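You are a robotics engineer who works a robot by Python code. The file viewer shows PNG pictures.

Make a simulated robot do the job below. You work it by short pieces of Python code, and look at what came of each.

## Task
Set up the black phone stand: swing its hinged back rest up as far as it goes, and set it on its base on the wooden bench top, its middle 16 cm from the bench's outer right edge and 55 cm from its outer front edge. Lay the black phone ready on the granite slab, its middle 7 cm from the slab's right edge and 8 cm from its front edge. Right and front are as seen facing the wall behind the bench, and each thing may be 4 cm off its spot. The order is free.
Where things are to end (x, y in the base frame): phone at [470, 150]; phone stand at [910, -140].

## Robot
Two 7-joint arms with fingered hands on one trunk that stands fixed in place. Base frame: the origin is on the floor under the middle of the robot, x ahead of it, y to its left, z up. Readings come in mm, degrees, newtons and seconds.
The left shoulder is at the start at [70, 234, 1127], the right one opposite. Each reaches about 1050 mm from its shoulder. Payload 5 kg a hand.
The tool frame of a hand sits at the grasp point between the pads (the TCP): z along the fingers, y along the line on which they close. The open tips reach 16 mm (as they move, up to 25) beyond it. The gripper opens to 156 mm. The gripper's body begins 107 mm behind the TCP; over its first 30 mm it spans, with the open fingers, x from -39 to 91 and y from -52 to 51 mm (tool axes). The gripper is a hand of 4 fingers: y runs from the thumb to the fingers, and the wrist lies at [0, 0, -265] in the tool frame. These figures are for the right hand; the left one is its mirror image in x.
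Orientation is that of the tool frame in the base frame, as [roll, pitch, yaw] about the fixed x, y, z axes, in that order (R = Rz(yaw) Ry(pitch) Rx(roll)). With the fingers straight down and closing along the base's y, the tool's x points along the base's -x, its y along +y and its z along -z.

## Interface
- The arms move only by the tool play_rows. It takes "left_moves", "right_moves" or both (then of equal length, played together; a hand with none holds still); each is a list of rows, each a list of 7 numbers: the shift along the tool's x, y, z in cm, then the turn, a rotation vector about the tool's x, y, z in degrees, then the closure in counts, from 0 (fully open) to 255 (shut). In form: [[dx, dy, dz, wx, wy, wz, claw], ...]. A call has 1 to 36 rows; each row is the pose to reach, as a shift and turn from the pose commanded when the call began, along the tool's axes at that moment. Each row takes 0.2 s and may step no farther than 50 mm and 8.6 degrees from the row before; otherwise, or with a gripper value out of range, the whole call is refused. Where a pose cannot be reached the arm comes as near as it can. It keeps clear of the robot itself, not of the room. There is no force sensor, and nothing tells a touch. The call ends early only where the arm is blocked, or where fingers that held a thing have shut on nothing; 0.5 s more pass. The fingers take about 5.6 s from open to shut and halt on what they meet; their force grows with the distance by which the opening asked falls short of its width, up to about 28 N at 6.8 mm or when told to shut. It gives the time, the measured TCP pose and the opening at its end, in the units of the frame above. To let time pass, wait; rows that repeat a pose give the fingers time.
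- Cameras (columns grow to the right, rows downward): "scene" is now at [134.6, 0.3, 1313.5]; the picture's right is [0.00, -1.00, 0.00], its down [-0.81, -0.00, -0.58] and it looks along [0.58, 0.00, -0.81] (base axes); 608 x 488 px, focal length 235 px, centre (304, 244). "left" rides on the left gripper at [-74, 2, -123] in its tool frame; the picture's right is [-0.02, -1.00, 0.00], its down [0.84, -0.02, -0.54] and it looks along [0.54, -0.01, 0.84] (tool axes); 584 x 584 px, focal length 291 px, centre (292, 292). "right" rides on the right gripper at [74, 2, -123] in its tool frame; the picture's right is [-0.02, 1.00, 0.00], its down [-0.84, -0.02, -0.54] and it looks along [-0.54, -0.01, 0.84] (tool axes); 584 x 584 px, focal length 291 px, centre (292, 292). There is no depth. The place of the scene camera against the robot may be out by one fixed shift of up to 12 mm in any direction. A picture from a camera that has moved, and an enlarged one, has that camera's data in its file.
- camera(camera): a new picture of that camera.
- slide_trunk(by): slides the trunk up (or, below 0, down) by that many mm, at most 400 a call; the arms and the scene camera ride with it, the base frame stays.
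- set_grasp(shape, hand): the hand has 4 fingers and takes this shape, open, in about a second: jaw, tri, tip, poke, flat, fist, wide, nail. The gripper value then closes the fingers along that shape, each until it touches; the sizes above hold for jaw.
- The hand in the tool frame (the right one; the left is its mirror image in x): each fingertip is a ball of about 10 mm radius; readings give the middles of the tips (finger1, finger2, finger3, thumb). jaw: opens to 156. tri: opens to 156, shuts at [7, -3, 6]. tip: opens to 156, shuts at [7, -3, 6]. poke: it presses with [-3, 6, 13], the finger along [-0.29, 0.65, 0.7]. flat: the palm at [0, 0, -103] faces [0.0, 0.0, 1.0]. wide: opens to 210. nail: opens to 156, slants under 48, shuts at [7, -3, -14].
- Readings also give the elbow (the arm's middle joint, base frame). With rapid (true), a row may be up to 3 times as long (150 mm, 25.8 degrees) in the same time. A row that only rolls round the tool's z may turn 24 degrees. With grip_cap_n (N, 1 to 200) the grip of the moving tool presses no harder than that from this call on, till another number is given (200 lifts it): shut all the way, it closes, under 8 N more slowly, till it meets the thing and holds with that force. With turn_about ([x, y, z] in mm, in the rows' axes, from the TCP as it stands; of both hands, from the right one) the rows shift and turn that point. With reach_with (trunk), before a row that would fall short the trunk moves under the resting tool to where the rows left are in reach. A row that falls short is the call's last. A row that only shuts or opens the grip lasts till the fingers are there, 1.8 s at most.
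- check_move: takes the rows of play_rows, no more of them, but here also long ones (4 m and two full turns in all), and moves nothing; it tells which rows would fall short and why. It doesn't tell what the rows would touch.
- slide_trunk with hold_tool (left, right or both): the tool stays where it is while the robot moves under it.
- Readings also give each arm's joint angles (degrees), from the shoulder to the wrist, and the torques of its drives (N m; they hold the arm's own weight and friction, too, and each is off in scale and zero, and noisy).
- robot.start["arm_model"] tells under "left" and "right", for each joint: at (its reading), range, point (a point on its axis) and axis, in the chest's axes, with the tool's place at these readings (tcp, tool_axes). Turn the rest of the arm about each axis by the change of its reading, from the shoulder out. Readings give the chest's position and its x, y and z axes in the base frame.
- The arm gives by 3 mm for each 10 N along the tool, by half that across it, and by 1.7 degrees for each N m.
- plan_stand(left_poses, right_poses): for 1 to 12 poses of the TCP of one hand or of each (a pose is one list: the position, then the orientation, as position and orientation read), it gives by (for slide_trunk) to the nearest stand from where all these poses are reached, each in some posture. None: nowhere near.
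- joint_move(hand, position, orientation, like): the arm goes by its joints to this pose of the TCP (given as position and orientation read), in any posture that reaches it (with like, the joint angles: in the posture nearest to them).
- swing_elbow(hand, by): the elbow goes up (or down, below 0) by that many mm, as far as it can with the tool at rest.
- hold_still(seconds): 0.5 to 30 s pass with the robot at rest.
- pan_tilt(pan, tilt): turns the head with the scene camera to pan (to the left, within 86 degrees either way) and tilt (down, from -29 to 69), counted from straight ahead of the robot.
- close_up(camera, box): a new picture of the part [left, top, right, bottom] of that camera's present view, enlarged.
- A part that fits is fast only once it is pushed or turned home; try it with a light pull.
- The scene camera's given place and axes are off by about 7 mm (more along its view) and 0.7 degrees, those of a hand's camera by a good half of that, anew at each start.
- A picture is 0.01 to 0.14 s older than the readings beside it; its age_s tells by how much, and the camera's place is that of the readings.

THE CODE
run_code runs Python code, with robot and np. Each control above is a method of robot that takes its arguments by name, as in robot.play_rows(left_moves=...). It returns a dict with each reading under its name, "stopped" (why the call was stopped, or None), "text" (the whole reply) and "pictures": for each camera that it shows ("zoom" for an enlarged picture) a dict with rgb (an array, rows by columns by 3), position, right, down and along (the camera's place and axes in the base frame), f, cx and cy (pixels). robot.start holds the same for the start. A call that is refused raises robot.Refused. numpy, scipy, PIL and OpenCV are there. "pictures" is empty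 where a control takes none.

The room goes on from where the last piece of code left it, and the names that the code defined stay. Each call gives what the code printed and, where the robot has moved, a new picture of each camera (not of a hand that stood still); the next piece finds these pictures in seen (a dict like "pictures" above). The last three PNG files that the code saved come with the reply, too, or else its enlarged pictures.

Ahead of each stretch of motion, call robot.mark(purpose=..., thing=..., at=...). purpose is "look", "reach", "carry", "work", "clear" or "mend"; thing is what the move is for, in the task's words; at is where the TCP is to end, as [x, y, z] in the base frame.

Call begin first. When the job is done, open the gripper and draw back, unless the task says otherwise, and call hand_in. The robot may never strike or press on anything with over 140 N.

Request:
begin()

```text
The code runs in /workdir/runs/start0.
clock: 0.0
left_position: [673.1, 309.7, 956.9]
left_orientation: [-179.9, 0.0, 180.0]
left_gripper_width: 155.9
left_shape: jaw
left_fingertips: [[-21.8, 87.9, 5.7], [21.8, 87.9, 5.8], [21.6, -88.2, 6.5], [-22.4, -88.0, 5.9]]
left_joint angles: [66.9, 47.9, -48.0, 96.3, 76.1, -115.2, 129.6]
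left_joint torques: [27.65, 4.26, 13.17, 5.54, -1.68, 0.15, -0.26]
left_elbow: [313.2, 476.1, 1050.2]
right_position: [637.4, -375.2, 998.1]
right_orientation: [-179.9, 0.0, -179.9]
right_gripper_width: 156.0
right_shape: jaw
right_fingertips: [[22.0, 87.1, 6.2], [-21.2, 86.6, 5.7], [-22.3, -87.3, 6.4], [22.4, -86.8, 5.8]]
right_joint angles: [72.3, 59.1, -50.5, 99.8, 84.6, -115.2, -53.6]
right_joint torques: [22.89, 2.91, 13.28, 2.33, -1.11, -0.06, 0.25]
right_elbow: [268.9, -524.6, 1086.6]
trunk travel left (down, up): [-513.0, 427.0]
chest position: [-0.1, 0.2, 1127.1]
chest axes: [[1.0, -0.0002, -0.0002], [0.0002, 1.0, 0.0], [0.0002, 0.0, 1.0]]
head pan, tilt: [0.3, 54.4]
at 0 s; pictures: scene, right, left
```

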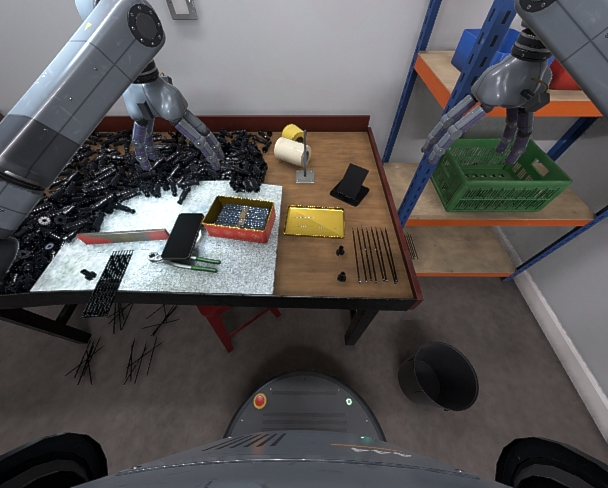

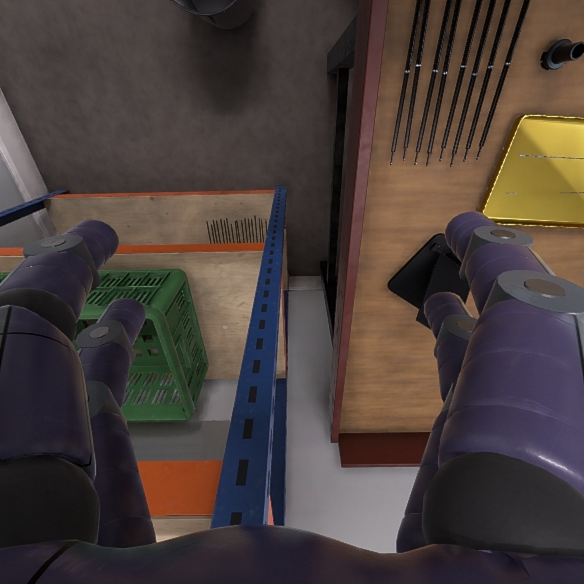

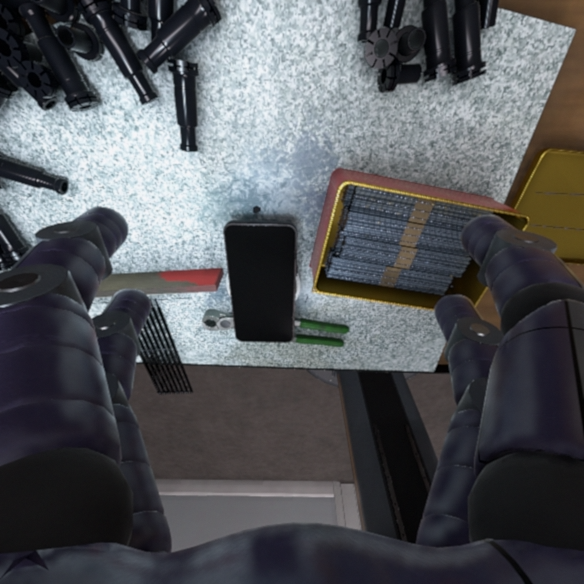

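```python
import json
from PIL import Image
S=robot.start
print(S.keys())
for k,p in S['pictures'].items():
    print(k,{a:(b if a!='rgb' else b.shape) for a,b in p.items()})
print(json.dumps(S['arm_model'],default=str))
def zoom(cam,box,name):
    r=robot.close_up(camera=cam,box=box)
    p=r['pictures']['zoom']
    Image.fromarray(p['rgb']).save(name+'.png')
    print(name,{a:(b if a!='rgb' else b.shape) for a,b in p.items()})
    return p
z1=zoom('scene',[310,145,390,225],'z1')
z2=zoom('scene',[140,195,240,295],'z2')
z3=zoom('right',[370,210,500,340],'z3')
```

```text
dict_keys(['stopped', 'text', 'clock', 'left_position', 'left_orientation', 'left_gripper_width', 'left_shape', 'left_fingertips', 'left_joint angles', 'left_joint torques', 'left_elbow', 'right_position', 'right_orientation', 'right_gripper_width', 'right_shape', 'right_fingertips', 'right_joint angles', 'right_joint torques', 'right_elbow', 'trunk travel left (down, up)', 'chest position', 'chest axes', 'head pan, tilt', 'pictures', 'arm_model'])
scene {'position': array([1.3460e+02, 3.0000e-01, 1.3135e+03]), 'right': array([ 0.0042, -1.    ,  0.    ]), 'down': array([-0.8133, -0.0034, -0.5819]), 'along': array([ 0.5819,  0.0025, -0.8133]), 'f': 235.0, 'cx': 304.0, 'cy': 244.0, 'age_s': 0.053, 'rgb': (488, 608, 3)}
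right {'position': array([ 566. , -372.7, 1120.8]), 'right': array([ 0.0236,  0.9997, -0.001 ]), 'down': array([ 0.8382, -0.0193,  0.545 ]), 'along': array([ 0.5448, -0.0136, -0.8384]), 'f': 291.0, 'cx': 292.0, 'cy': 292.0, 'age_s': 0.026, 'rgb': (584, 584, 3)}
left {'position': array([ 745.1,  309.8, 1079.1]), 'right': array([ 0.0255, -0.9997, -0.0017]), 'down': array([-0.838 , -0.0223,  0.5451]), 'along': array([-0.545 , -0.0125, -0.8383]), 'f': 291.0, 'cx': 292.0, 'cy': 292.0, 'age_s': 0.029, 'rgb': (584, 584, 3)}
{"left": {"at": [66.89, 47.92, -48.03, 96.35, 76.1, -115.17, 129.61], "range": [[-66.0, 170.0], [-23.0, 147.0], [-147.0, 147.0], [2.0, 144.0], [-164.0, 164.0], [-115.0, 115.0], [-172.0, 172.0]], "point": [[69.8, 157.0, 0.1], [69.8, 233.6, 0.1], [134.8, 311.9, -27.6], [311.7, 478.1, -79.2], [428.9, 422.4, -28.9], [672.5, 308.8, 93.4], [672.5, 308.8, 38.4]], "axis": [[0.0, -1.0, 0.0], [0.3924, 0.0, 0.9198], [-0.6165, -0.7422, 0.263], [0.1648, -0.4483, -0.8786], [-0.697, 0.5773, -0.4253], [-0.6378, -0.7702, -0.0002], [-0.0001, -0.0001, 1.0]], "slides": [false, false, false, false, false, false, false], "tcp": [672.5, 308.8, -171.2], "tool_axes": [[-1.0, 0.0002, -0.0001], [0.0002, 1.0, 0.0001], [0.0001, 0.0001, -1.0]]}, "right": {"at": [72.28, 59.11, -50.51, 99.85, 84.59, -115.17, -53.62], "range": [[-66.0, 170.0], [-23.0, 147.0], [-147.0, 147.0], [2.0, 144.0], [-164.0, 164.0], [-115.0, 115.0], [-172.0, 172.0]], "point": [[69.8, -157.0, 0.1], [69.8, -233.6, 0.1], [121.4, -324.0, -16.4], [268.7, -522.1, -41.5], [387.7, -475.0, 13.2], [637.3, -375.2, 135.5], [637.3, -375.3, 80.5]], "axis": [[0.0, -1.0, 0.0], [-0.3042, 0.0, -0.9526], [0.4891, -0.8581, -0.1562], [-0.2852, -0.3265, 0.9011], [0.7285, 0.5372, 0.4252], [0.5932, -0.8051, 0.0007], [0.0004, -0.0006, -1.0]],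 "slides": [false, false, false, false, false, false, false], "tcp": [637.4, -375.4, -129.2], "tool_axes": [[-1.0, -0.0001, -0.0004], [-0.0001, 1.0, -0.0006], [0.0004, -0.0006, -1.0]]}}
z1 {'position': array([1.3460e+02, 3.0000e-01, 1.3135e+03]), 'right': array([ 0.0042, -1.    ,  0.    ]), 'down': array([-0.8133, -0.0034, -0.5819]), 'along': array([ 0.5819,  0.0025, -0.8133]), 'f': 1433.4, 'cx': 23.4, 'cy': 603.9, 'age_s': 0.053, 'rgb': (488, 608, 3)}
z2 {'position': array([1.3460e+02, 3.0000e-01, 1.3135e+03]), 'right': array([ 0.0042, -1.    ,  0.    ]), 'down': array([-0.8133, -0.0034, -0.5819]), 'along': array([ 0.5819,  0.0025, -0.8133]), 'f': 1146.7, 'cx': 860.3, 'cy': 239.1, 'age_s': 0.053, 'rgb': (488, 608, 3)}
z3 {'position': array([ 566. , -372.7, 1120.8]), 'right': array([ 0.0236,  0.9997, -0.001 ]), 'down': array([ 0.8382, -0.0193,  0.545 ]), 'along': array([ 0.5448, -0.0136, -0.8384]), 'f': 1307.2, 'cx': -350.4, 'cy': 368.4, 'age_s': 0.026, 'rgb': (584, 584, 3)}
at 0 s; pictures: z1.png, z2.png, z3.png
```

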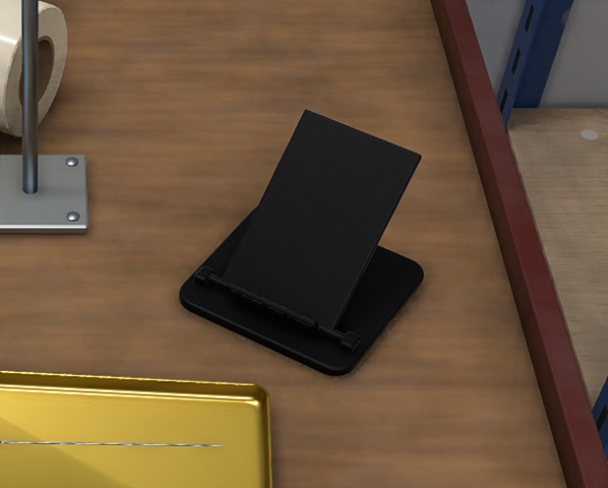

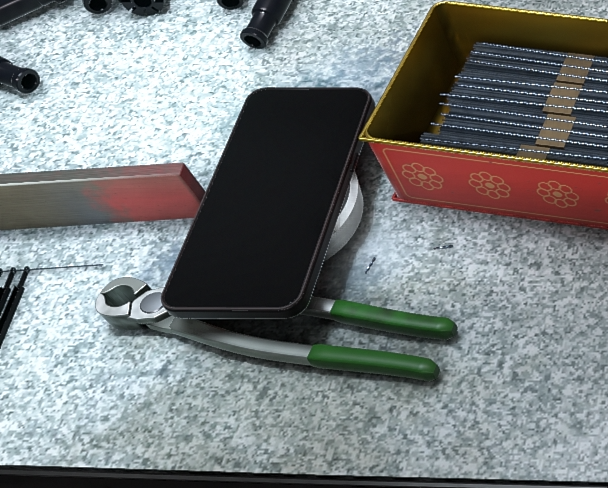

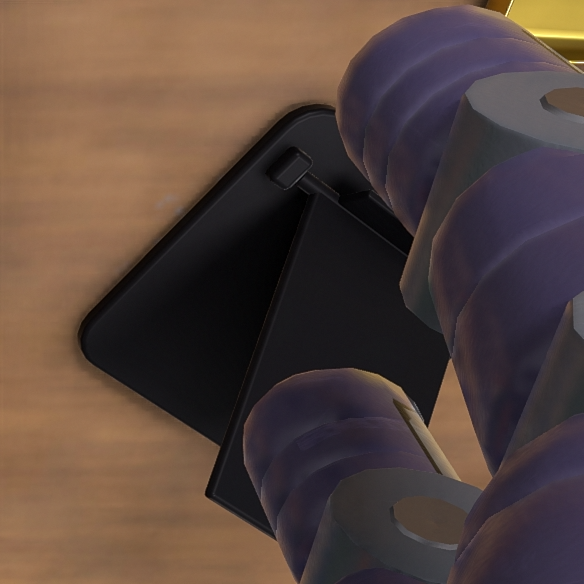

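```python
def save(p,name,gamma=1.0,scale=1):
    im=(255*(p['rgb']/255.)**gamma).astype(np.uint8)
    I=Image.fromarray(im)
    if scale!=1: I=I.resize((int(I.width*scale),int(I.height*scale)),Image.LANCZOS)
    I.save(name+'.png')
def zoom(cam,box,name,gamma=1.0,scale=1):
    r=robot.close_up(camera=cam,box=box)
    p=r['pictures']['zoom']
    save(p,name,gamma,scale)
    return p
z4=zoom('scene',[325,158,375,210],'z4',0.5,1.5)
z5=zoom('left',[185,190,365,370],'z5',0.7,1.5)
save(z3,'z3',0.5,1.5)
```

```text
at 0 s; pictures: z4.png, z5.png, z3.png
```

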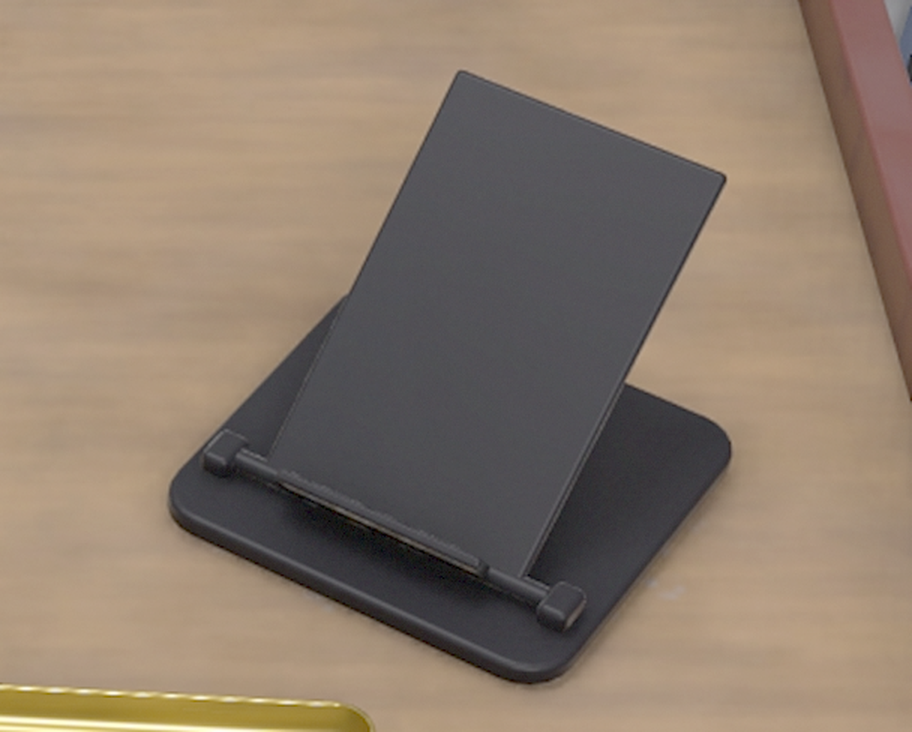

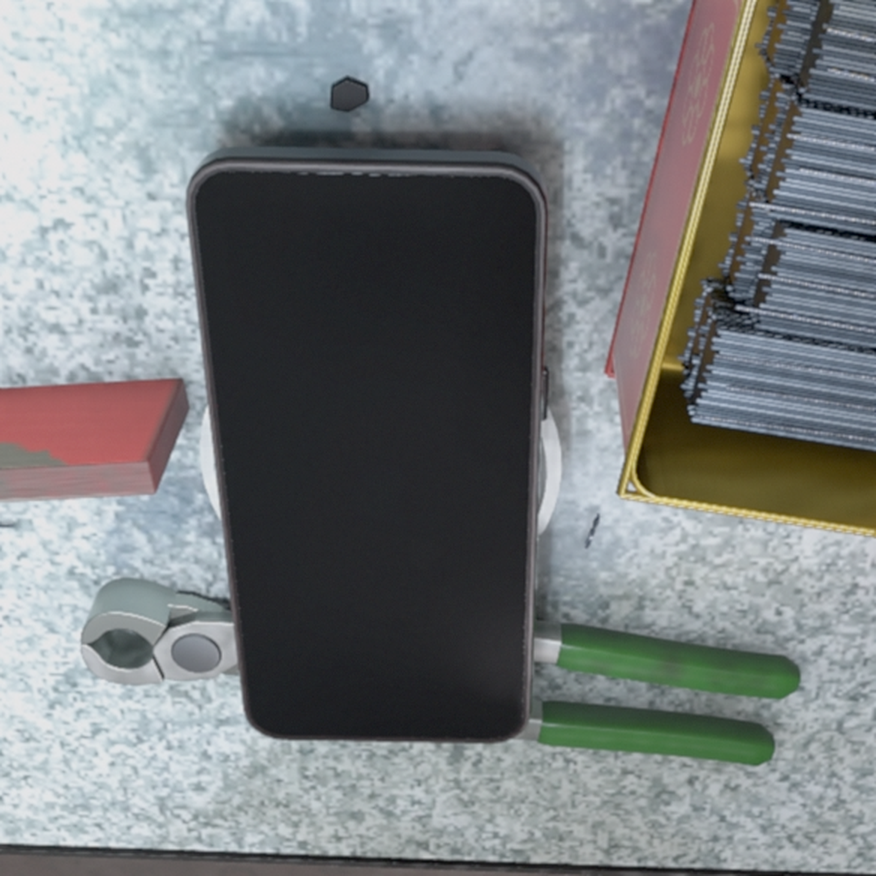

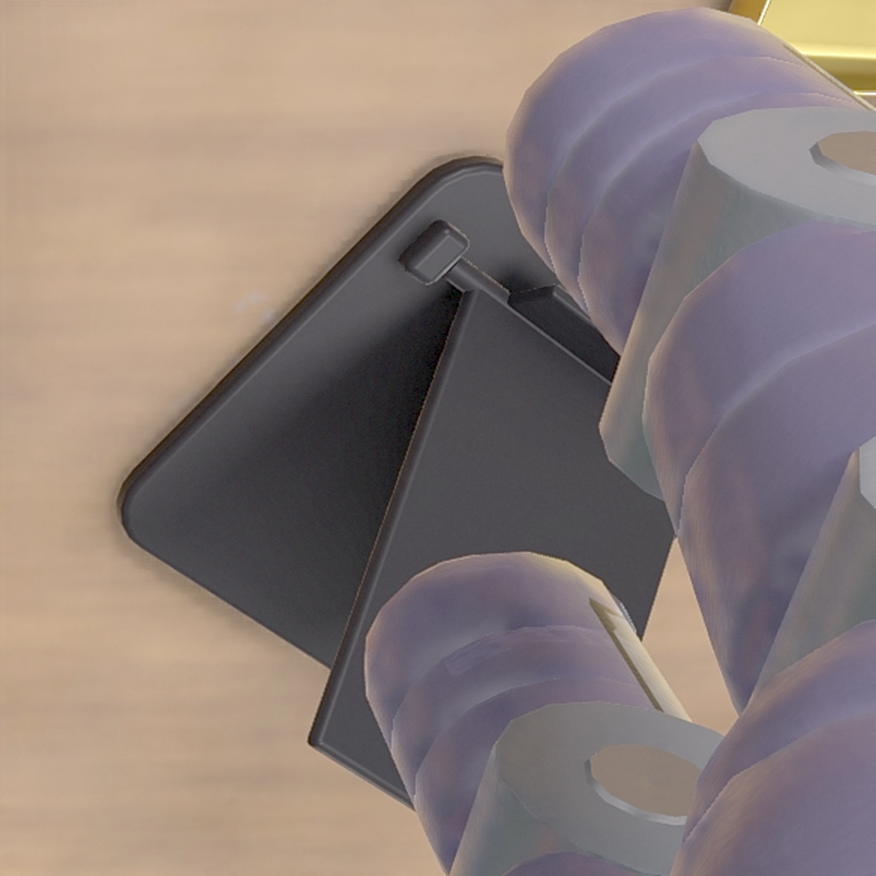

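```python
np.set_printoptions(precision=1,suppress=True)
def ray(p,u,v,s=1):
    u=u/s;v=v/s
    d=np.array(p['along'])+np.array(p['right'])*(u-p['cx'])/p['f']+np.array(p['down'])*(v-p['cy'])/p['f']
    return np.array(p['position'],float),d/np.linalg.norm(d)
def tri(*rs):
    A=np.zeros((3,3));b=np.zeros(3)
    for o,d in rs:
        M=np.eye(3)-np.outer(d,d);A+=M;b+=M@o
    x=np.linalg.solve(A,b)
    return x,[round(float(np.linalg.norm(np.cross(x-o,d))),1) for o,d in rs]
def onz(r,z):
    o,d=r;return o+d*(z-o[2])/d[2]
def proj(p,X,s=1):
    d=np.array(X,float)-p['position']
    z=d@p['along']
    return np.array([(p['cx']+p['f']*(d@p['right'])/z)*s,(p['cy']+p['f']*(d@p['down'])/z)*s])
print('block',tri(ray(z4,563,600,1.5),ray(z3,436,252,1.5)))
print('topR',tri(ray(z4,725,177,1.5),ray(z3,317,745,1.5)))
print('botR',tri(ray(z4,522,575,1.5),ray(z3,474,292,1.5)))
print('base RR',tri(ray(z4,727,437,1.5),ray(z3,127,517,1.5)))
print('spot',tri(ray(z4,672,593,1.5),ray(z3,250,301,1.5)))
sc=S['pictures']['scene'];rc=S['pictures']['right'];lc=S['pictures']['left']
print('tin lid corner',tri(ray(z4,368,712,1.5),ray(rc,484,221)))
print('phone')
print(tri(ray(z2,250,92),ray(z5,200,172,1.5)))
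print(tri(ray(z2,369,93),ray(z5,533,178,1.5)))
print(tri(ray(z2,300,307),ray(z5,520,730,1.5)))
print(tri(ray(z2,166,305),ray(z5,253,728,1.5)))
print('plier tip',tri(ray(z2,457,327),ray(z5,800,678,1.5)),tri(ray(z2,440,369),ray(z5,775,745,1.5)))
print('plier pivot',tri(ray(z2,153,302),ray(z5,196,652,1.5)))
print('mark',tri(ray(z2,370,264),ray(z5,593,530,1.5)))
print('tin corner top',tri(ray(z2,361,137),ray(z5,620,496,1.5)))
print('tin corner bottom',tri(ray(z2,393,200),ray(z5,607,375,1.5)))
print('bar top',tri(ray(z2,184,163),ray(z5,148,462,1.5)),tri(ray(z2,180,176),ray(z5,155,492,1.5)))
```

```text
block (array([ 736.1, -180.2,  741.7]), [6.1, 6.1])
topR (array([ 806.8, -215.7,  814.2]), [6.6, 6.6])
botR (array([ 744.5, -170.9,  742.7]), [6.6, 6.6])
base RR (array([ 802.6, -232.3,  736.3]), [6.6, 6.6])
spot (array([ 752.2, -211.7,  729.2]), [6.6, 6.6])
tin lid corner (array([ 696.8, -127.4,  744.7]), [7.7, 7.7])
phone
(array([630.7, 382.9, 778. ]), [4.8, 4.8])
(array([631.3, 308.6, 777.8]), [4.3, 4.3])
(array([469.9, 306.2, 779.7]), [3.0, 3.0])
(array([469.9, 380.6, 780.5]), [1.9, 1.9])
plier tip (array([471.9, 225.1, 757.7]), [4.8, 4.8]) (array([444.9, 229. , 757.5]), [4.6, 4.6])
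plier pivot (array([482.4, 399.6, 763.6]), [3.0, 3.0])
mark (array([518.7, 288.4, 751.2]), [4.6, 4.6])
tin corner top (array([568. , 286.7, 808.8]), [4.0, 4.0])
tin corner bottom (array([567.6, 287.2, 750.1]), [4.4, 4.4])
bar top (array([562.8, 397.9, 789.5]), [2.7, 2.7]) (array([553.7, 397.5, 788.7]), [2.7, 2.7])
at 0 s; pictures: none, as the robot has not moved
```

```python
z6=zoom('scene',[195,215,305,315],'z6',0.8,1.5)
z7=zoom('scene',[270,105,390,205],'z7',0.8,1.5)
z8=zoom('left',[290,230,460,400],'z8',0.8,1.5)
```

```text
at 0 s; pictures: z6.png, z7.png, z8.png
```

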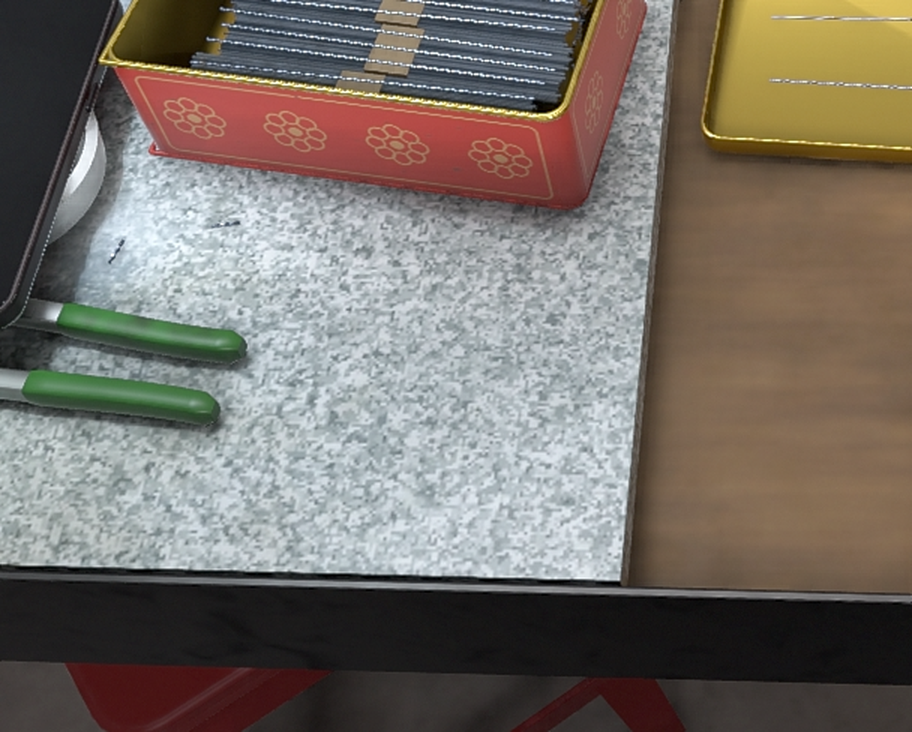

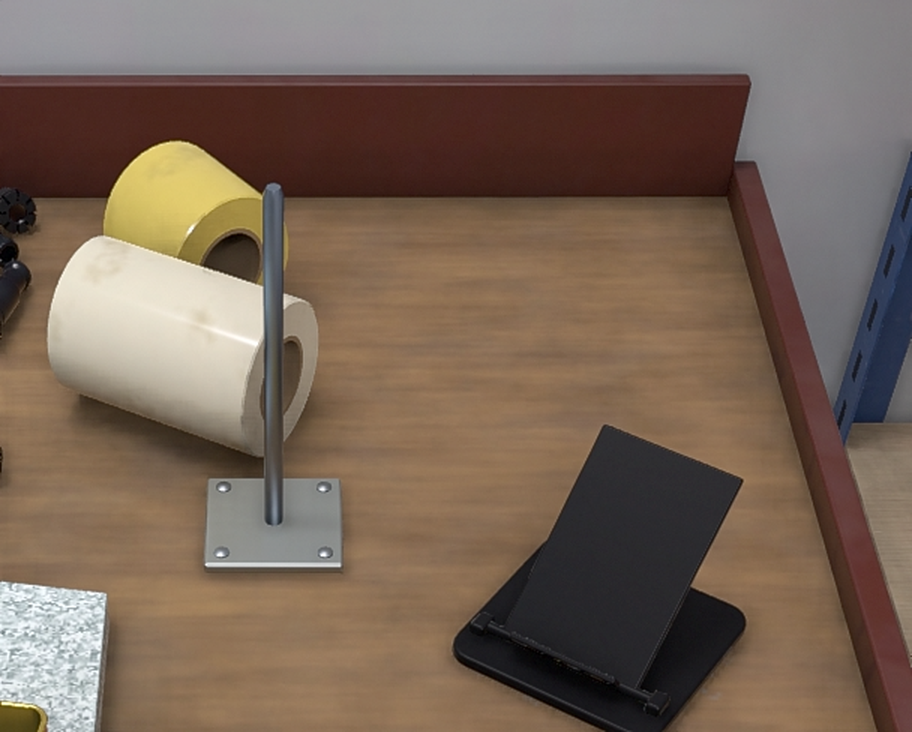

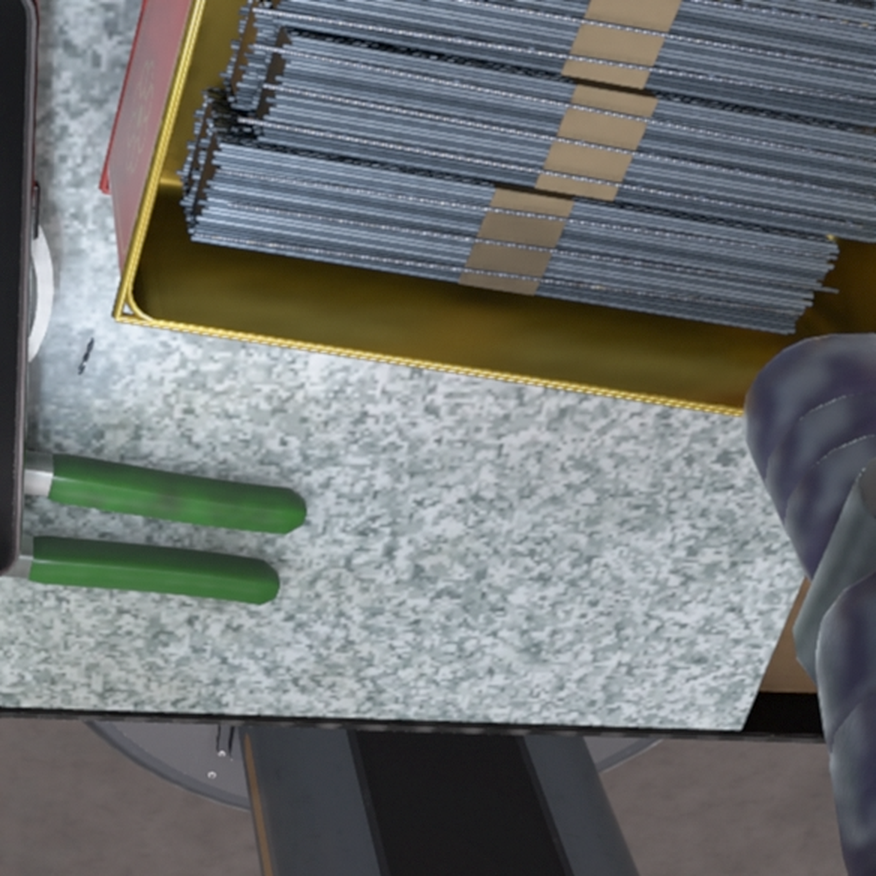

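```python
print('slab FR',tri(ray(z6,621,580,1.5),ray(z8,743,730,1.5)))
for n,uv in dict(FR=(621,580),FL=(0,565),R2=(671,0),tinR=(570,207),tinL=(150,152),pl1=(247,348),pl2=(221,410),railR=(621,590),railL=(0,575),railRR=(900,597)).items():
    print(n,onz(ray(z6,*uv,1.5),750))
for n,uv in dict(FR=(743,730),FL=(0,709),R2=(803,580),rail=(743,738),railL=(0,715),pl1=(306,510),pl2=(280,585)).items():
    print(n,onz(ray(z8,*uv,1.5),750))
print(onz(ray(z8,790,692,1.5),730))
z9=zoom('scene',[125,115,235,185],'z9',0.7,1.5)
z10=zoom('scene',[410,115,540,180],'z10',0.7,1.5)
z11=zoom('scene',[340,230,440,320],'z11',0.7,1.5)
```

```text
slab FR (array([381.8,  75.9, 752.5]), [6.5, 6.5])
FR [379.5  81.8 750. ]
FL [384.2 300.4 750. ]
R2 [652.7  82.2 750. ]
tinR [539.9 115.6 750. ]
tinL [567.2 291.9 750. ]
pl1 [473.2 232.2 750. ]
pl2 [446.3 236.2 750. ]
railR [375.7  81.5 750. ]
railL [380.4 299.3 750. ]
railRR [373.6 -15.6 750. ]
FR [381.6  67.9 750. ]
FL [384.7 304.4 750. ]
R2 [445.8  68.9 750. ]
rail [377.9  66.8 750. ]
railL [382.  304.4 750. ]
pl1 [468.6 218.9 750. ]
pl2 [439.6 222.8 750. ]
[378.1  43.  730. ]
at 0 s; pictures: z9.png, z10.png, z11.png
```

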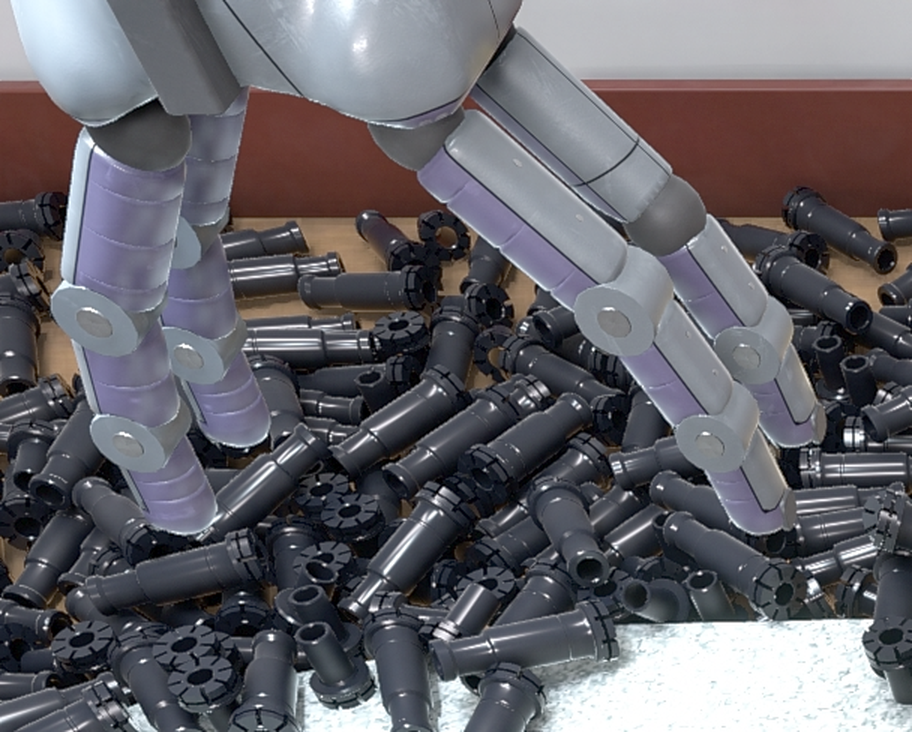

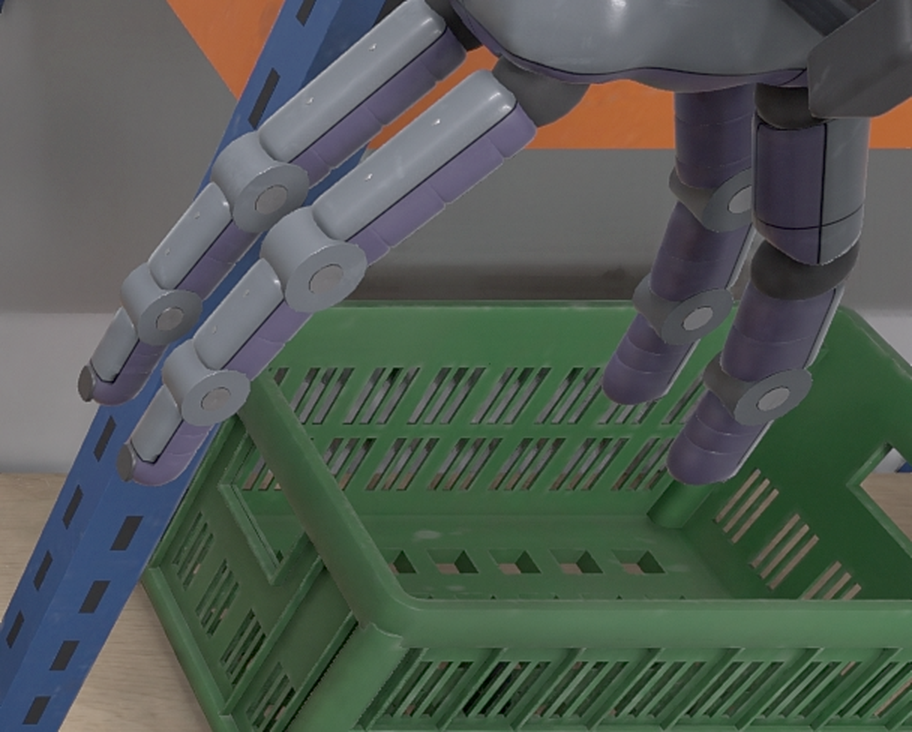

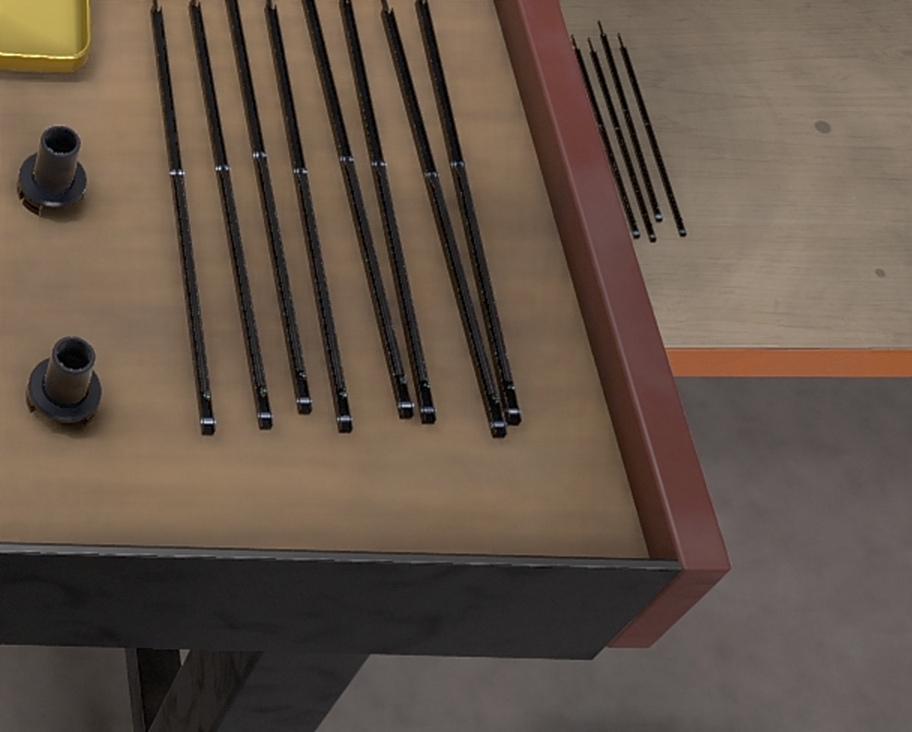

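```python
from scipy.spatial.transform import Rotation as Rot
from PIL import ImageDraw
def Rm(rpy): return Rot.from_euler('xyz',rpy,degrees=True).as_matrix()
def tips(r,h):
    return np.array(r[h+'_position'])+np.array(r[h+'_fingertips'])@Rm(r[h+'_orientation']).T
def overlay(p,pts,name,gamma=0.7,s=1.5,rad=10,lines=()):
    im=(255*(p['rgb']/255.)**gamma).astype(np.uint8)
    I=Image.fromarray(im);I=I.resize((int(I.width*s),int(I.height*s)),Image.LANCZOS)
    D=ImageDraw.Draw(I)
    for X in pts:
        u,v=proj(p,X,s);r=rad*p['f']*s/((np.array(X)-p['position'])@p['along'])
        if r>0: D.ellipse([u-r,v-r,u+r,v+r],outline=(255,255,0))
    for L in lines:
        D.line([tuple(proj(p,X,s)) for X in L],fill=(0,255,0))
    I.save(name+'.png')
overlay(z9,tips(S,'left'),'a')
overlay(z10,tips(S,'right'),'b')
overlay(lc,tips(S,'left'),'c')
```

```text
at 0 s; pictures: a.png, b.png, c.png
```

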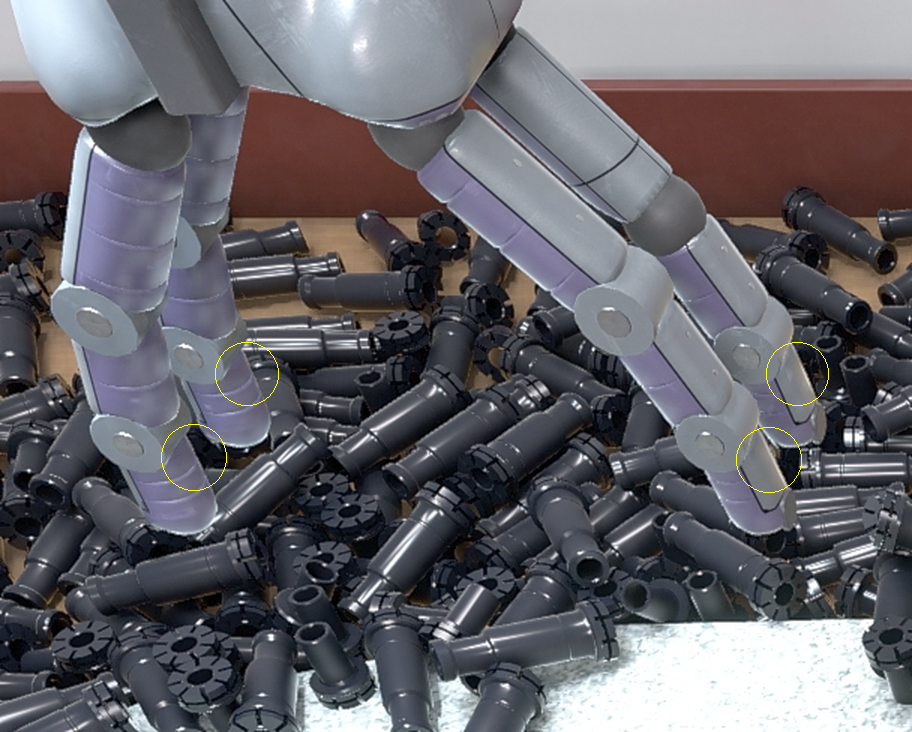

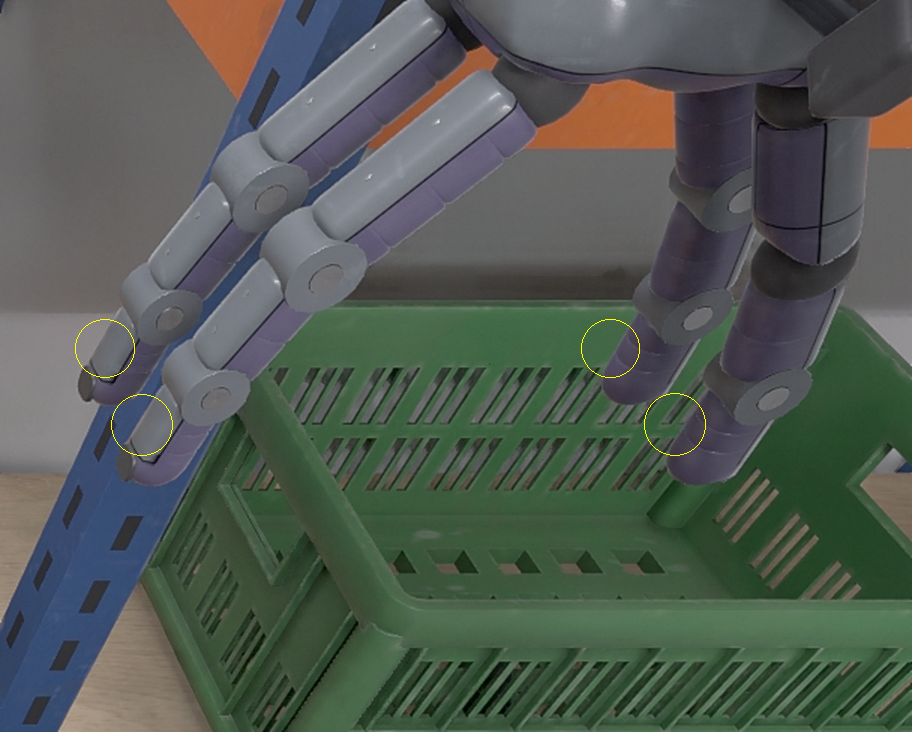

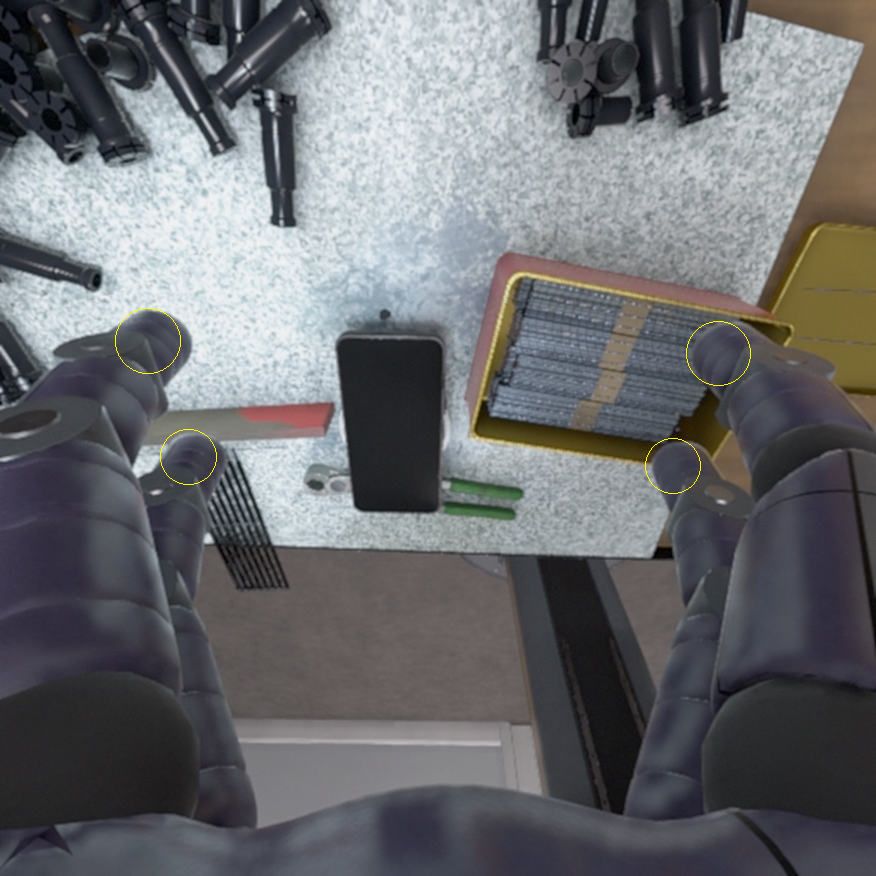

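```python
z12=zoom('right',[340,0,584,244],'z12',0.7,1.5)
overlay(rc,tips(S,'right'),'c',gamma=0.5)
z13=zoom('scene',[275,195,415,300],'z13',0.7,1.5)
```

```text
at 0 s; pictures: z12.png, c.png, z13.png
```

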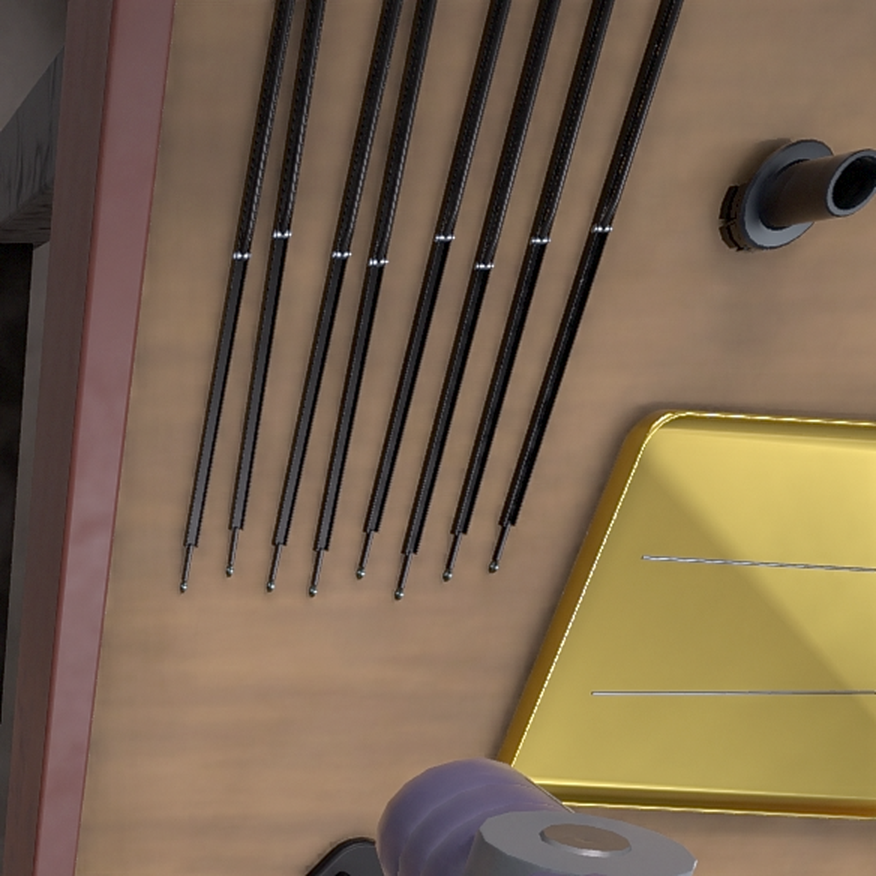

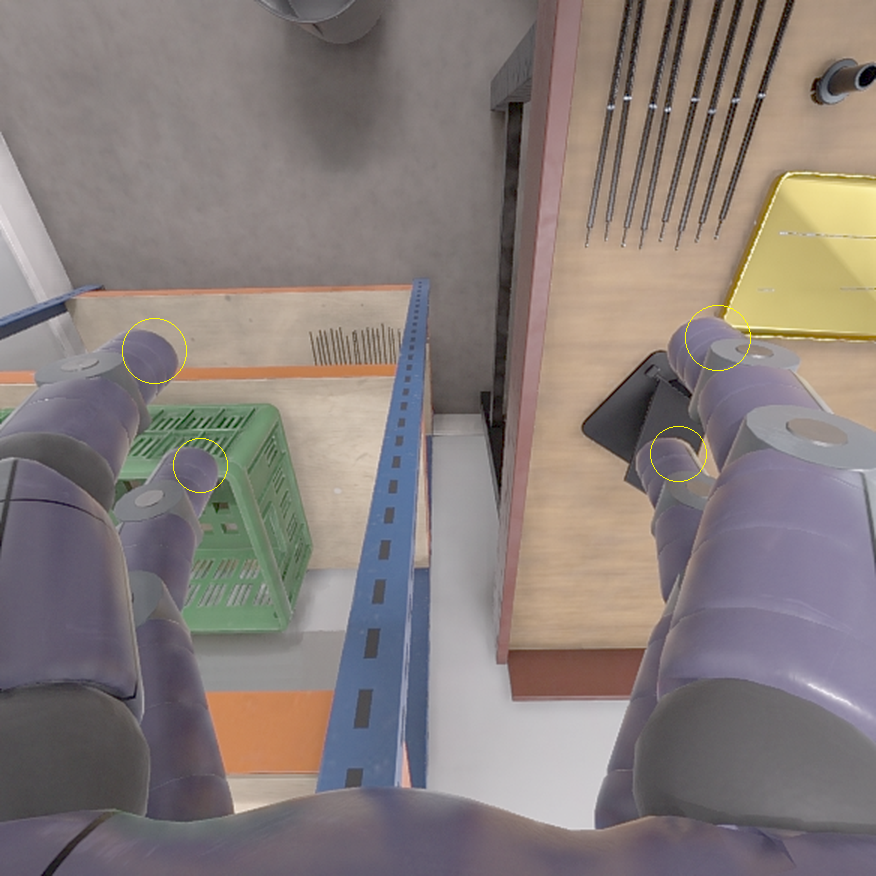

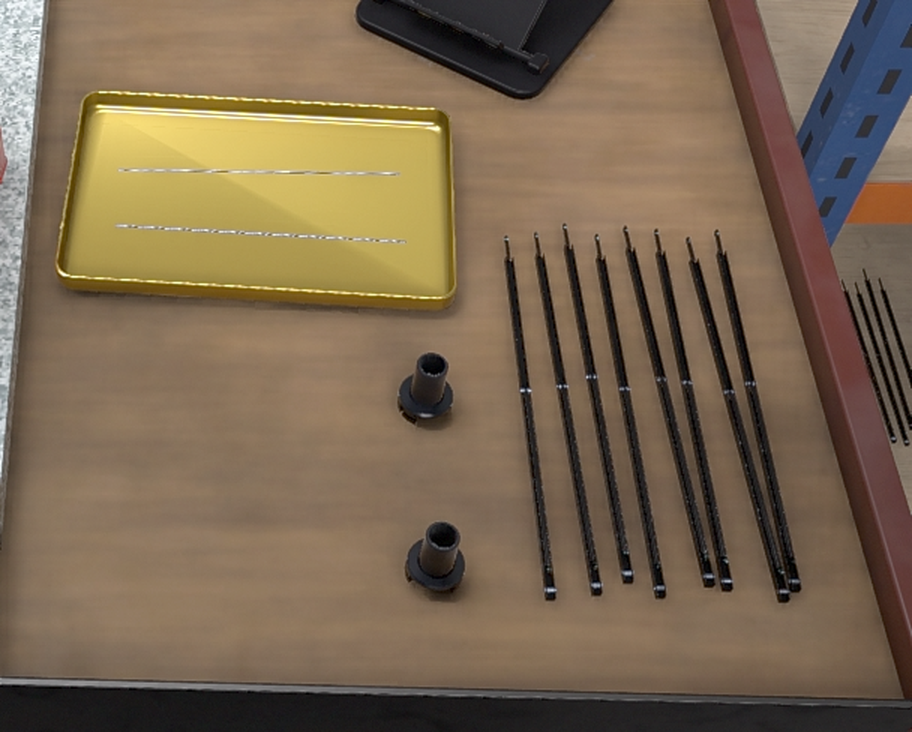

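```python
from scipy.optimize import least_squares
for p in (sc,z1,z2,z4,z6,z7,z9,z10,z11,z13): p['cam']='scene'
for p in (lc,z5,z8): p['cam']='left'
for p in (rc,z3,z12): p['cam']='right'
CAL={c:np.zeros(6) for c in('scene','left','right')}
def cor(p,cal=None):
    c=(cal or CAL)[p['cam']]
    B=np.array([p['right'],p['down'],p['along']]).T
    B2=B@Rot.from_rotvec(c[3:],degrees=True).as_matrix()
    q=dict(p);q['position']=np.array(p['position'])+B@c[:3]
    q['right'],q['down'],q['along']=B2.T
    return q
tl=tips(S,'left');tr=tips(S,'right');print(tl,tr)
def near(T,x,y): return T[np.argmin(np.hypot(T[:,0]-x,T[:,1]-y))]
known=[(near(tl,650,398),z9,(185,503),1.5,6),(near(tl,695,398),z9,(240,418),1.5,6),(near(tl,650,222),z9,(758,504),1.5,6),(near(tl,695,222),z9,(790,418),1.5,6),
(near(tr,615,-288),z10,(157,457),1.5,6),(near(tr,660,-288),z10,(114,378),1.5,6),(near(tr,615,-462),z10,(698,456),1.5,6),(near(tr,660,-462),z10,(631,377),1.5,6),
(near(tl,695,398),lc,(158,341),1.5,5),(near(tl,695,222),lc,(720,352),1.5,5),(near(tl,650,398),lc,(196,457),1.5,5),(near(tl,650,222),lc,(678,467),1.5,5),
(near(tr,615,-462),rc,(147,361),1.5,5),(near(tr,660,-462),rc,(191,473),1.5,5),(near(tr,615,-288),rc,(700,348),1.5,5),(near(tr,660,-288),rc,(663,464),1.5,5)]
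PTS={
'block':([(z4,(563,600),1.5),(z3,(436,252),1.5)],None),
'topR':([(z4,(725,177),1.5),(z3,(317,745),1.5)],None),
'botR':([(z4,(522,575),1.5),(z3,(474,292),1.5)],None),
'spot':([(z4,(672,593),1.5),(z3,(250,301),1.5)],('bench',0)),
'corner':([(z7,(728,197),1.5),(rc,(508,650),1.5)],('bench',0)),
'r1':([(z13,(506,238),1.5),(z12,(494,569),1.5)],('rod',0)),
'r3':([(z13,(565,227),1.5),(z12,(399,595),1.5)],('rod',0)),
'r8':([(z13,(717,233),1.5),(z12,(184,588),1.5)],('rod',0)),
'm1':([(z13,(526,390),1.5),(z12,(602,229),1.5)],('rodm',0)),
'm8':([(z13,(750,384),1.5),(z12,(241,256),1.5)],('rodm',0)),
'n1':([(z13,(399,174),1.5),(z12,(592,693),1.5)],('bench',2)),
'n2':([(z13,(405,242),1.5),(z12,(642,558),1.5)],('bench',2)),
'bob':([(z13,(432,364),1.5),(z12,(855,182),1.5)],None),
'piv':([(z2,(153,302),1),(z5,(196,652),1.5)],None),
'mark':([(z6,(116,251),1.5),(z5,(593,530),1.5)],('slab',0)),
'tinT':([(z6,(101,62),1.5),(z5,(619,496),1.5)],None),
'tinB':([(z6,(149,152),1.5),(z5,(607,375),1.5)],('slab',1.5)),
'slabFR':([(z6,(621,580),1.5),(z8,(743,730),1.5)],('slab',0)),
'slabRR':([(z7,(107,593),1.5),(lc,(862,44),1.5)],('slab',0)),
'g1':([(z6,(62,314),1.5),(z5,(560,650),1.5)],None),
}
def bundle(verbose=True):
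    names=list(PTS);groups=sorted({g[0] for _,g in PTS.values() if g})
    X0=[tri(*[ray(cor(p),*uv,s) for p,uv,s in PTS[n][0]])[0] for n in names]
    G0=[np.mean([X0[i][2] for i,n in enumerate(names) if PTS[n][1] and PTS[n][1][0]==g]) for g in groups]
    x0=np.concatenate([CAL['scene'],CAL['left'],CAL['right'],np.ravel(X0),G0])
    def un(x):
        return dict(scene=x[:6],left=x[6:12],right=x[12:18]),x[18:18+3*len(names)].reshape(-1,3),dict(zip(groups,x[18+3*len(names):]))
    def f(x):
        cal,X,G=un(x);r=[];cache={}
        def C(p):
            if id(p) not in cache: cache[id(p)]=cor(p,cal)
            return cache[id(p)]
        r+=list(cal['scene']/[7,7,9,.5,.5,.5])+list(cal['left']/[2.5,2.5,3,.3,.3,.3])+list(cal['right']/[2.5,2.5,3,.3,.3,.3])
        for K,p,uv,s,sig in known: r+=list((proj(C(p),K,s)-uv)/sig)
        for i,n in enumerate(names):
            for p,uv,s in PTS[n][0]: r+=list((proj(C(p),X[i],s)-uv)/2.0)
            g=PTS[n][1]
            if g: r.append((X[i,2]-G[g[0]]-g[1])/0.7)
        return np.array(r)
    o=least_squares(f,x0)
    cal,X,G=un(o.x);CAL.update(cal)
    if verbose:
        print('cost',o.cost,len(o.fun),np.abs(o.fun).max());print({k:np.round(v,2).tolist() for k,v in cal.items()},G)
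        for n,x in zip(names,X): print(n,x)
    return dict(zip(names,X)),G
P,G=bundle()
```

```text
[[694.9 397.6 951. ]
 [651.3 397.6 950.9]
 [651.5 221.5 950.6]
 [695.5 221.7 951.2]] [[ 615.2 -288.1  991.7]
 [ 658.4 -288.6  992.2]
 [ 659.9 -462.5  991.9]
 [ 615.2 -462.   992.5]]
cost 11.217797761722059 143 1.6859060684286629
{'scene': [5.19, -11.8, 8.18, 0.28, -0.43, 0.03], 'left': [-1.36, 0.29, -1.65, -0.07, -0.29, 0.21], 'right': [2.95, -2.51, -2.37, 0.02, 0.2, 0.07]} {'bench': np.float64(743.3583793016979), 'rod': np.float64(745.714107916655), 'rodm': np.float64(746.1920305843814), 'slab': np.float64(762.0188322348178)}
block [ 732.7 -177.5  755.8]
topR [ 803.5 -211.7  824.6]
botR [ 741.1 -168.3  756.7]
spot [ 748.6 -208.1  743.5]
corner [1192.  -279.9  743.5]
r1 [ 622.9 -149.7  745.7]
r3 [ 630.1 -179.   745.7]
r8 [ 626.3 -251.4  745.7]
m1 [ 534.1 -148.2  746.3]
m8 [ 538.  -249.4  746.1]
n1 [ 664.3 -101.6  745.3]
n2 [ 620.8 -101.4  745.2]
bob [ 528.1 -102.9  774.3]
piv [493.2 397.5 775.5]
mark [527.7 288.6 762.3]
tinT [575.9 287.2 819.2]
tinB [576.  287.4 763.5]
slabFR [391.9  79.8 761.9]
slabRR [800.3  80.9 761.9]
g1 [492.9 296.6 771.6]
at 0 s; pictures: none, as the robot has not moved
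```

```python
def R_(p,u,v,s=1.5): return ray(cor(p),u,v,s)
print('stand')
print('blockL',onz(R_(z4,227,445),755.8),'blockR',P['block'])
print('topL',onz(R_(z4,459,71),824.6),'topR',P['topR'])
print('botL',onz(R_(z4,270,460),756.7),'botR',P['botR'])
for n,uv in dict(f1=(190,522),f2=(505,665),r1=(572,652),r2=(722,462),b1=(705,417),b2=(628,383),l1=(183,470),l2=(345,297),lipL=(279,478),lipR=(484,567)).items(): print(n,onz(R_(z4,*uv),749))
for n,uv in dict(r1=(430,183),r2=(135,490),b1=(140,547),b2=(330,667)).items(): print(n,onz(R_(z3,*uv),749))
print('phone')
print(tri(R_(z2,250,92,1),R_(z5,200,172)))
print(tri(R_(z2,369,93,1),R_(z5,533,178)))
print(tri(R_(z2,300,307,1),R_(z5,520,730)))
print(tri(R_(z2,166,305,1),R_(z5,253,728)))
for z in (789,792):
  print(z)
  for n,uv in dict(far=(370,163),near=(390,742),l1=(187,210),l2=(243,700),r1=(546,215),r2=(533,700)).items(): print(n,onz(R_(z5,*uv),z))
  for n,uv in dict(far=(310,86),near=(230,311),l1=(243,103),l2=(162,296),r1=(371,103),r2=(307,298)).items(): print(n,onz(R_(z2,*uv,1),z))
print('plier tip',tri(R_(z2,457,327,1),R_(z5,800,678)),tri(R_(z2,440,369,1),R_(z5,775,745)))
print('bar top',tri(R_(z2,184,163,1),R_(z5,148,462)),tri(R_(z2,180,176,1),R_(z5,155,492)))
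for n,uv in dict(FR=(621,580),FL=(0,565),tinR=(570,207),tinL=(150,152),railR=(621,590),railL=(0,575),railRR=(900,597)).items():
    print(n,onz(R_(z6,*uv),762))
print('rail',tri(R_(z6,621,590),R_(z8,743,736)))
print('post',onz(R_(z7,274,520),747),'top',[onz(R_(z7,273,187),z) for z in (900,930,960)])
print('roll',onz(R_(z7,315,340),790))
print('outer FR',onz(R_(z11,730,568),765))
```

```text
stand
blockL [ 788.5 -100.5  755.8] blockR [ 732.7 -177.5  755.8]
topL [ 844.1 -153.7  824.6] topR [ 803.5 -211.7  824.6]
botL [ 782.  -110.6  756.7] botR [ 741.1 -168.3  756.7]
f1 [768.  -90.6 749. ]
f2 [ 718.5 -162.8  749. ]
r1 [ 722.9 -179.3  749. ]
r2 [ 790.1 -225.4  749. ]
b1 [ 806.9 -223.7  749. ]
b2 [ 819.9 -205.9  749. ]
l1 [787. -90. 749.]
l2 [ 854.  -136.4  749. ]
lipL [ 784.1 -113.8  749. ]
lipR [ 752.1 -161.5  749. ]
r1 [ 720.2 -179.1  749. ]
r2 [ 791.5 -227.1  749. ]
b1 [ 806.7 -223.5  749. ]
b2 [ 841.6 -173.2  749. ]
phone
(array([637.4, 379.8, 792.4]), [1.7, 1.7])
(array([637.8, 307.8, 791.2]), [0.2, 0.2])
(array([480.7, 306.3, 790.3]), [1.2, 1.2])
(array([481. , 379. , 791.6]), [1.2, 1.2])
789
far [639.7 342.4 789. ]
near [473.4 343.3 789. ]
l1 [628.3 382.6 789. ]
l2 [487.9 382.7 789. ]
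r1 [628.8 304.5 789. ]
r2 [489.7 304.  789. ]
far [645.7 348.1 789. ]
near [479.  343.2 789. ]
l1 [631.2 385.6 789. ]
l2 [488.5 383.8 789. ]
r1 [631.3 305.9 789. ]
r2 [487.5 303.7 789. ]
792
far [640.8 342.1 792. ]
near [476.2 342.9 792. ]
l1 [629.5 381.9 792. ]
l2 [490.5 382.  792. ]
r1 [630.  304.6 792. ]
r2 [492.3 304.1 792. ]
far [642.8 346.  792. ]
near [477.1 341.2 792. ]
l1 [628.4 383.4 792. ]
l2 [486.6 381.6 792. ]
r1 [628.6 304.1 792. ]
r2 [485.6 302.  792. ]
plier tip (array([481.8, 226.7, 768.3]), [0.4, 0.4]) (array([455.4, 230.6, 767.8]), [0.5, 0.5])
bar top (array([571.9, 395. , 802.3]), [0.1, 0.1]) (array([563. , 394.7, 801.3]), [0.1, 0.1])
FR [391.8  79.8 762. ]
FL [396.2 295.2 762. ]
tinR [550.  113.8 762. ]
tinL [577.1 288.  762. ]
railR [388.2  79.4 762. ]
railL [392.5 294.1 762. ]
railRR [386.1 -15.9 762. ]
rail (array([388.6,  79.1, 761.5]), [0.5, 0.5])
post [874.2   0.5 747. ] top [array([915.2,   0.8, 900. ]), array([859.7,   0.4, 930. ]), array([804.1,  -0. , 960. ])]
roll [966.6 -20.7 790. ]
outer FR [ 377.8 -292.7  765. ]
at 0 s; pictures: none, as the robot has not moved
```

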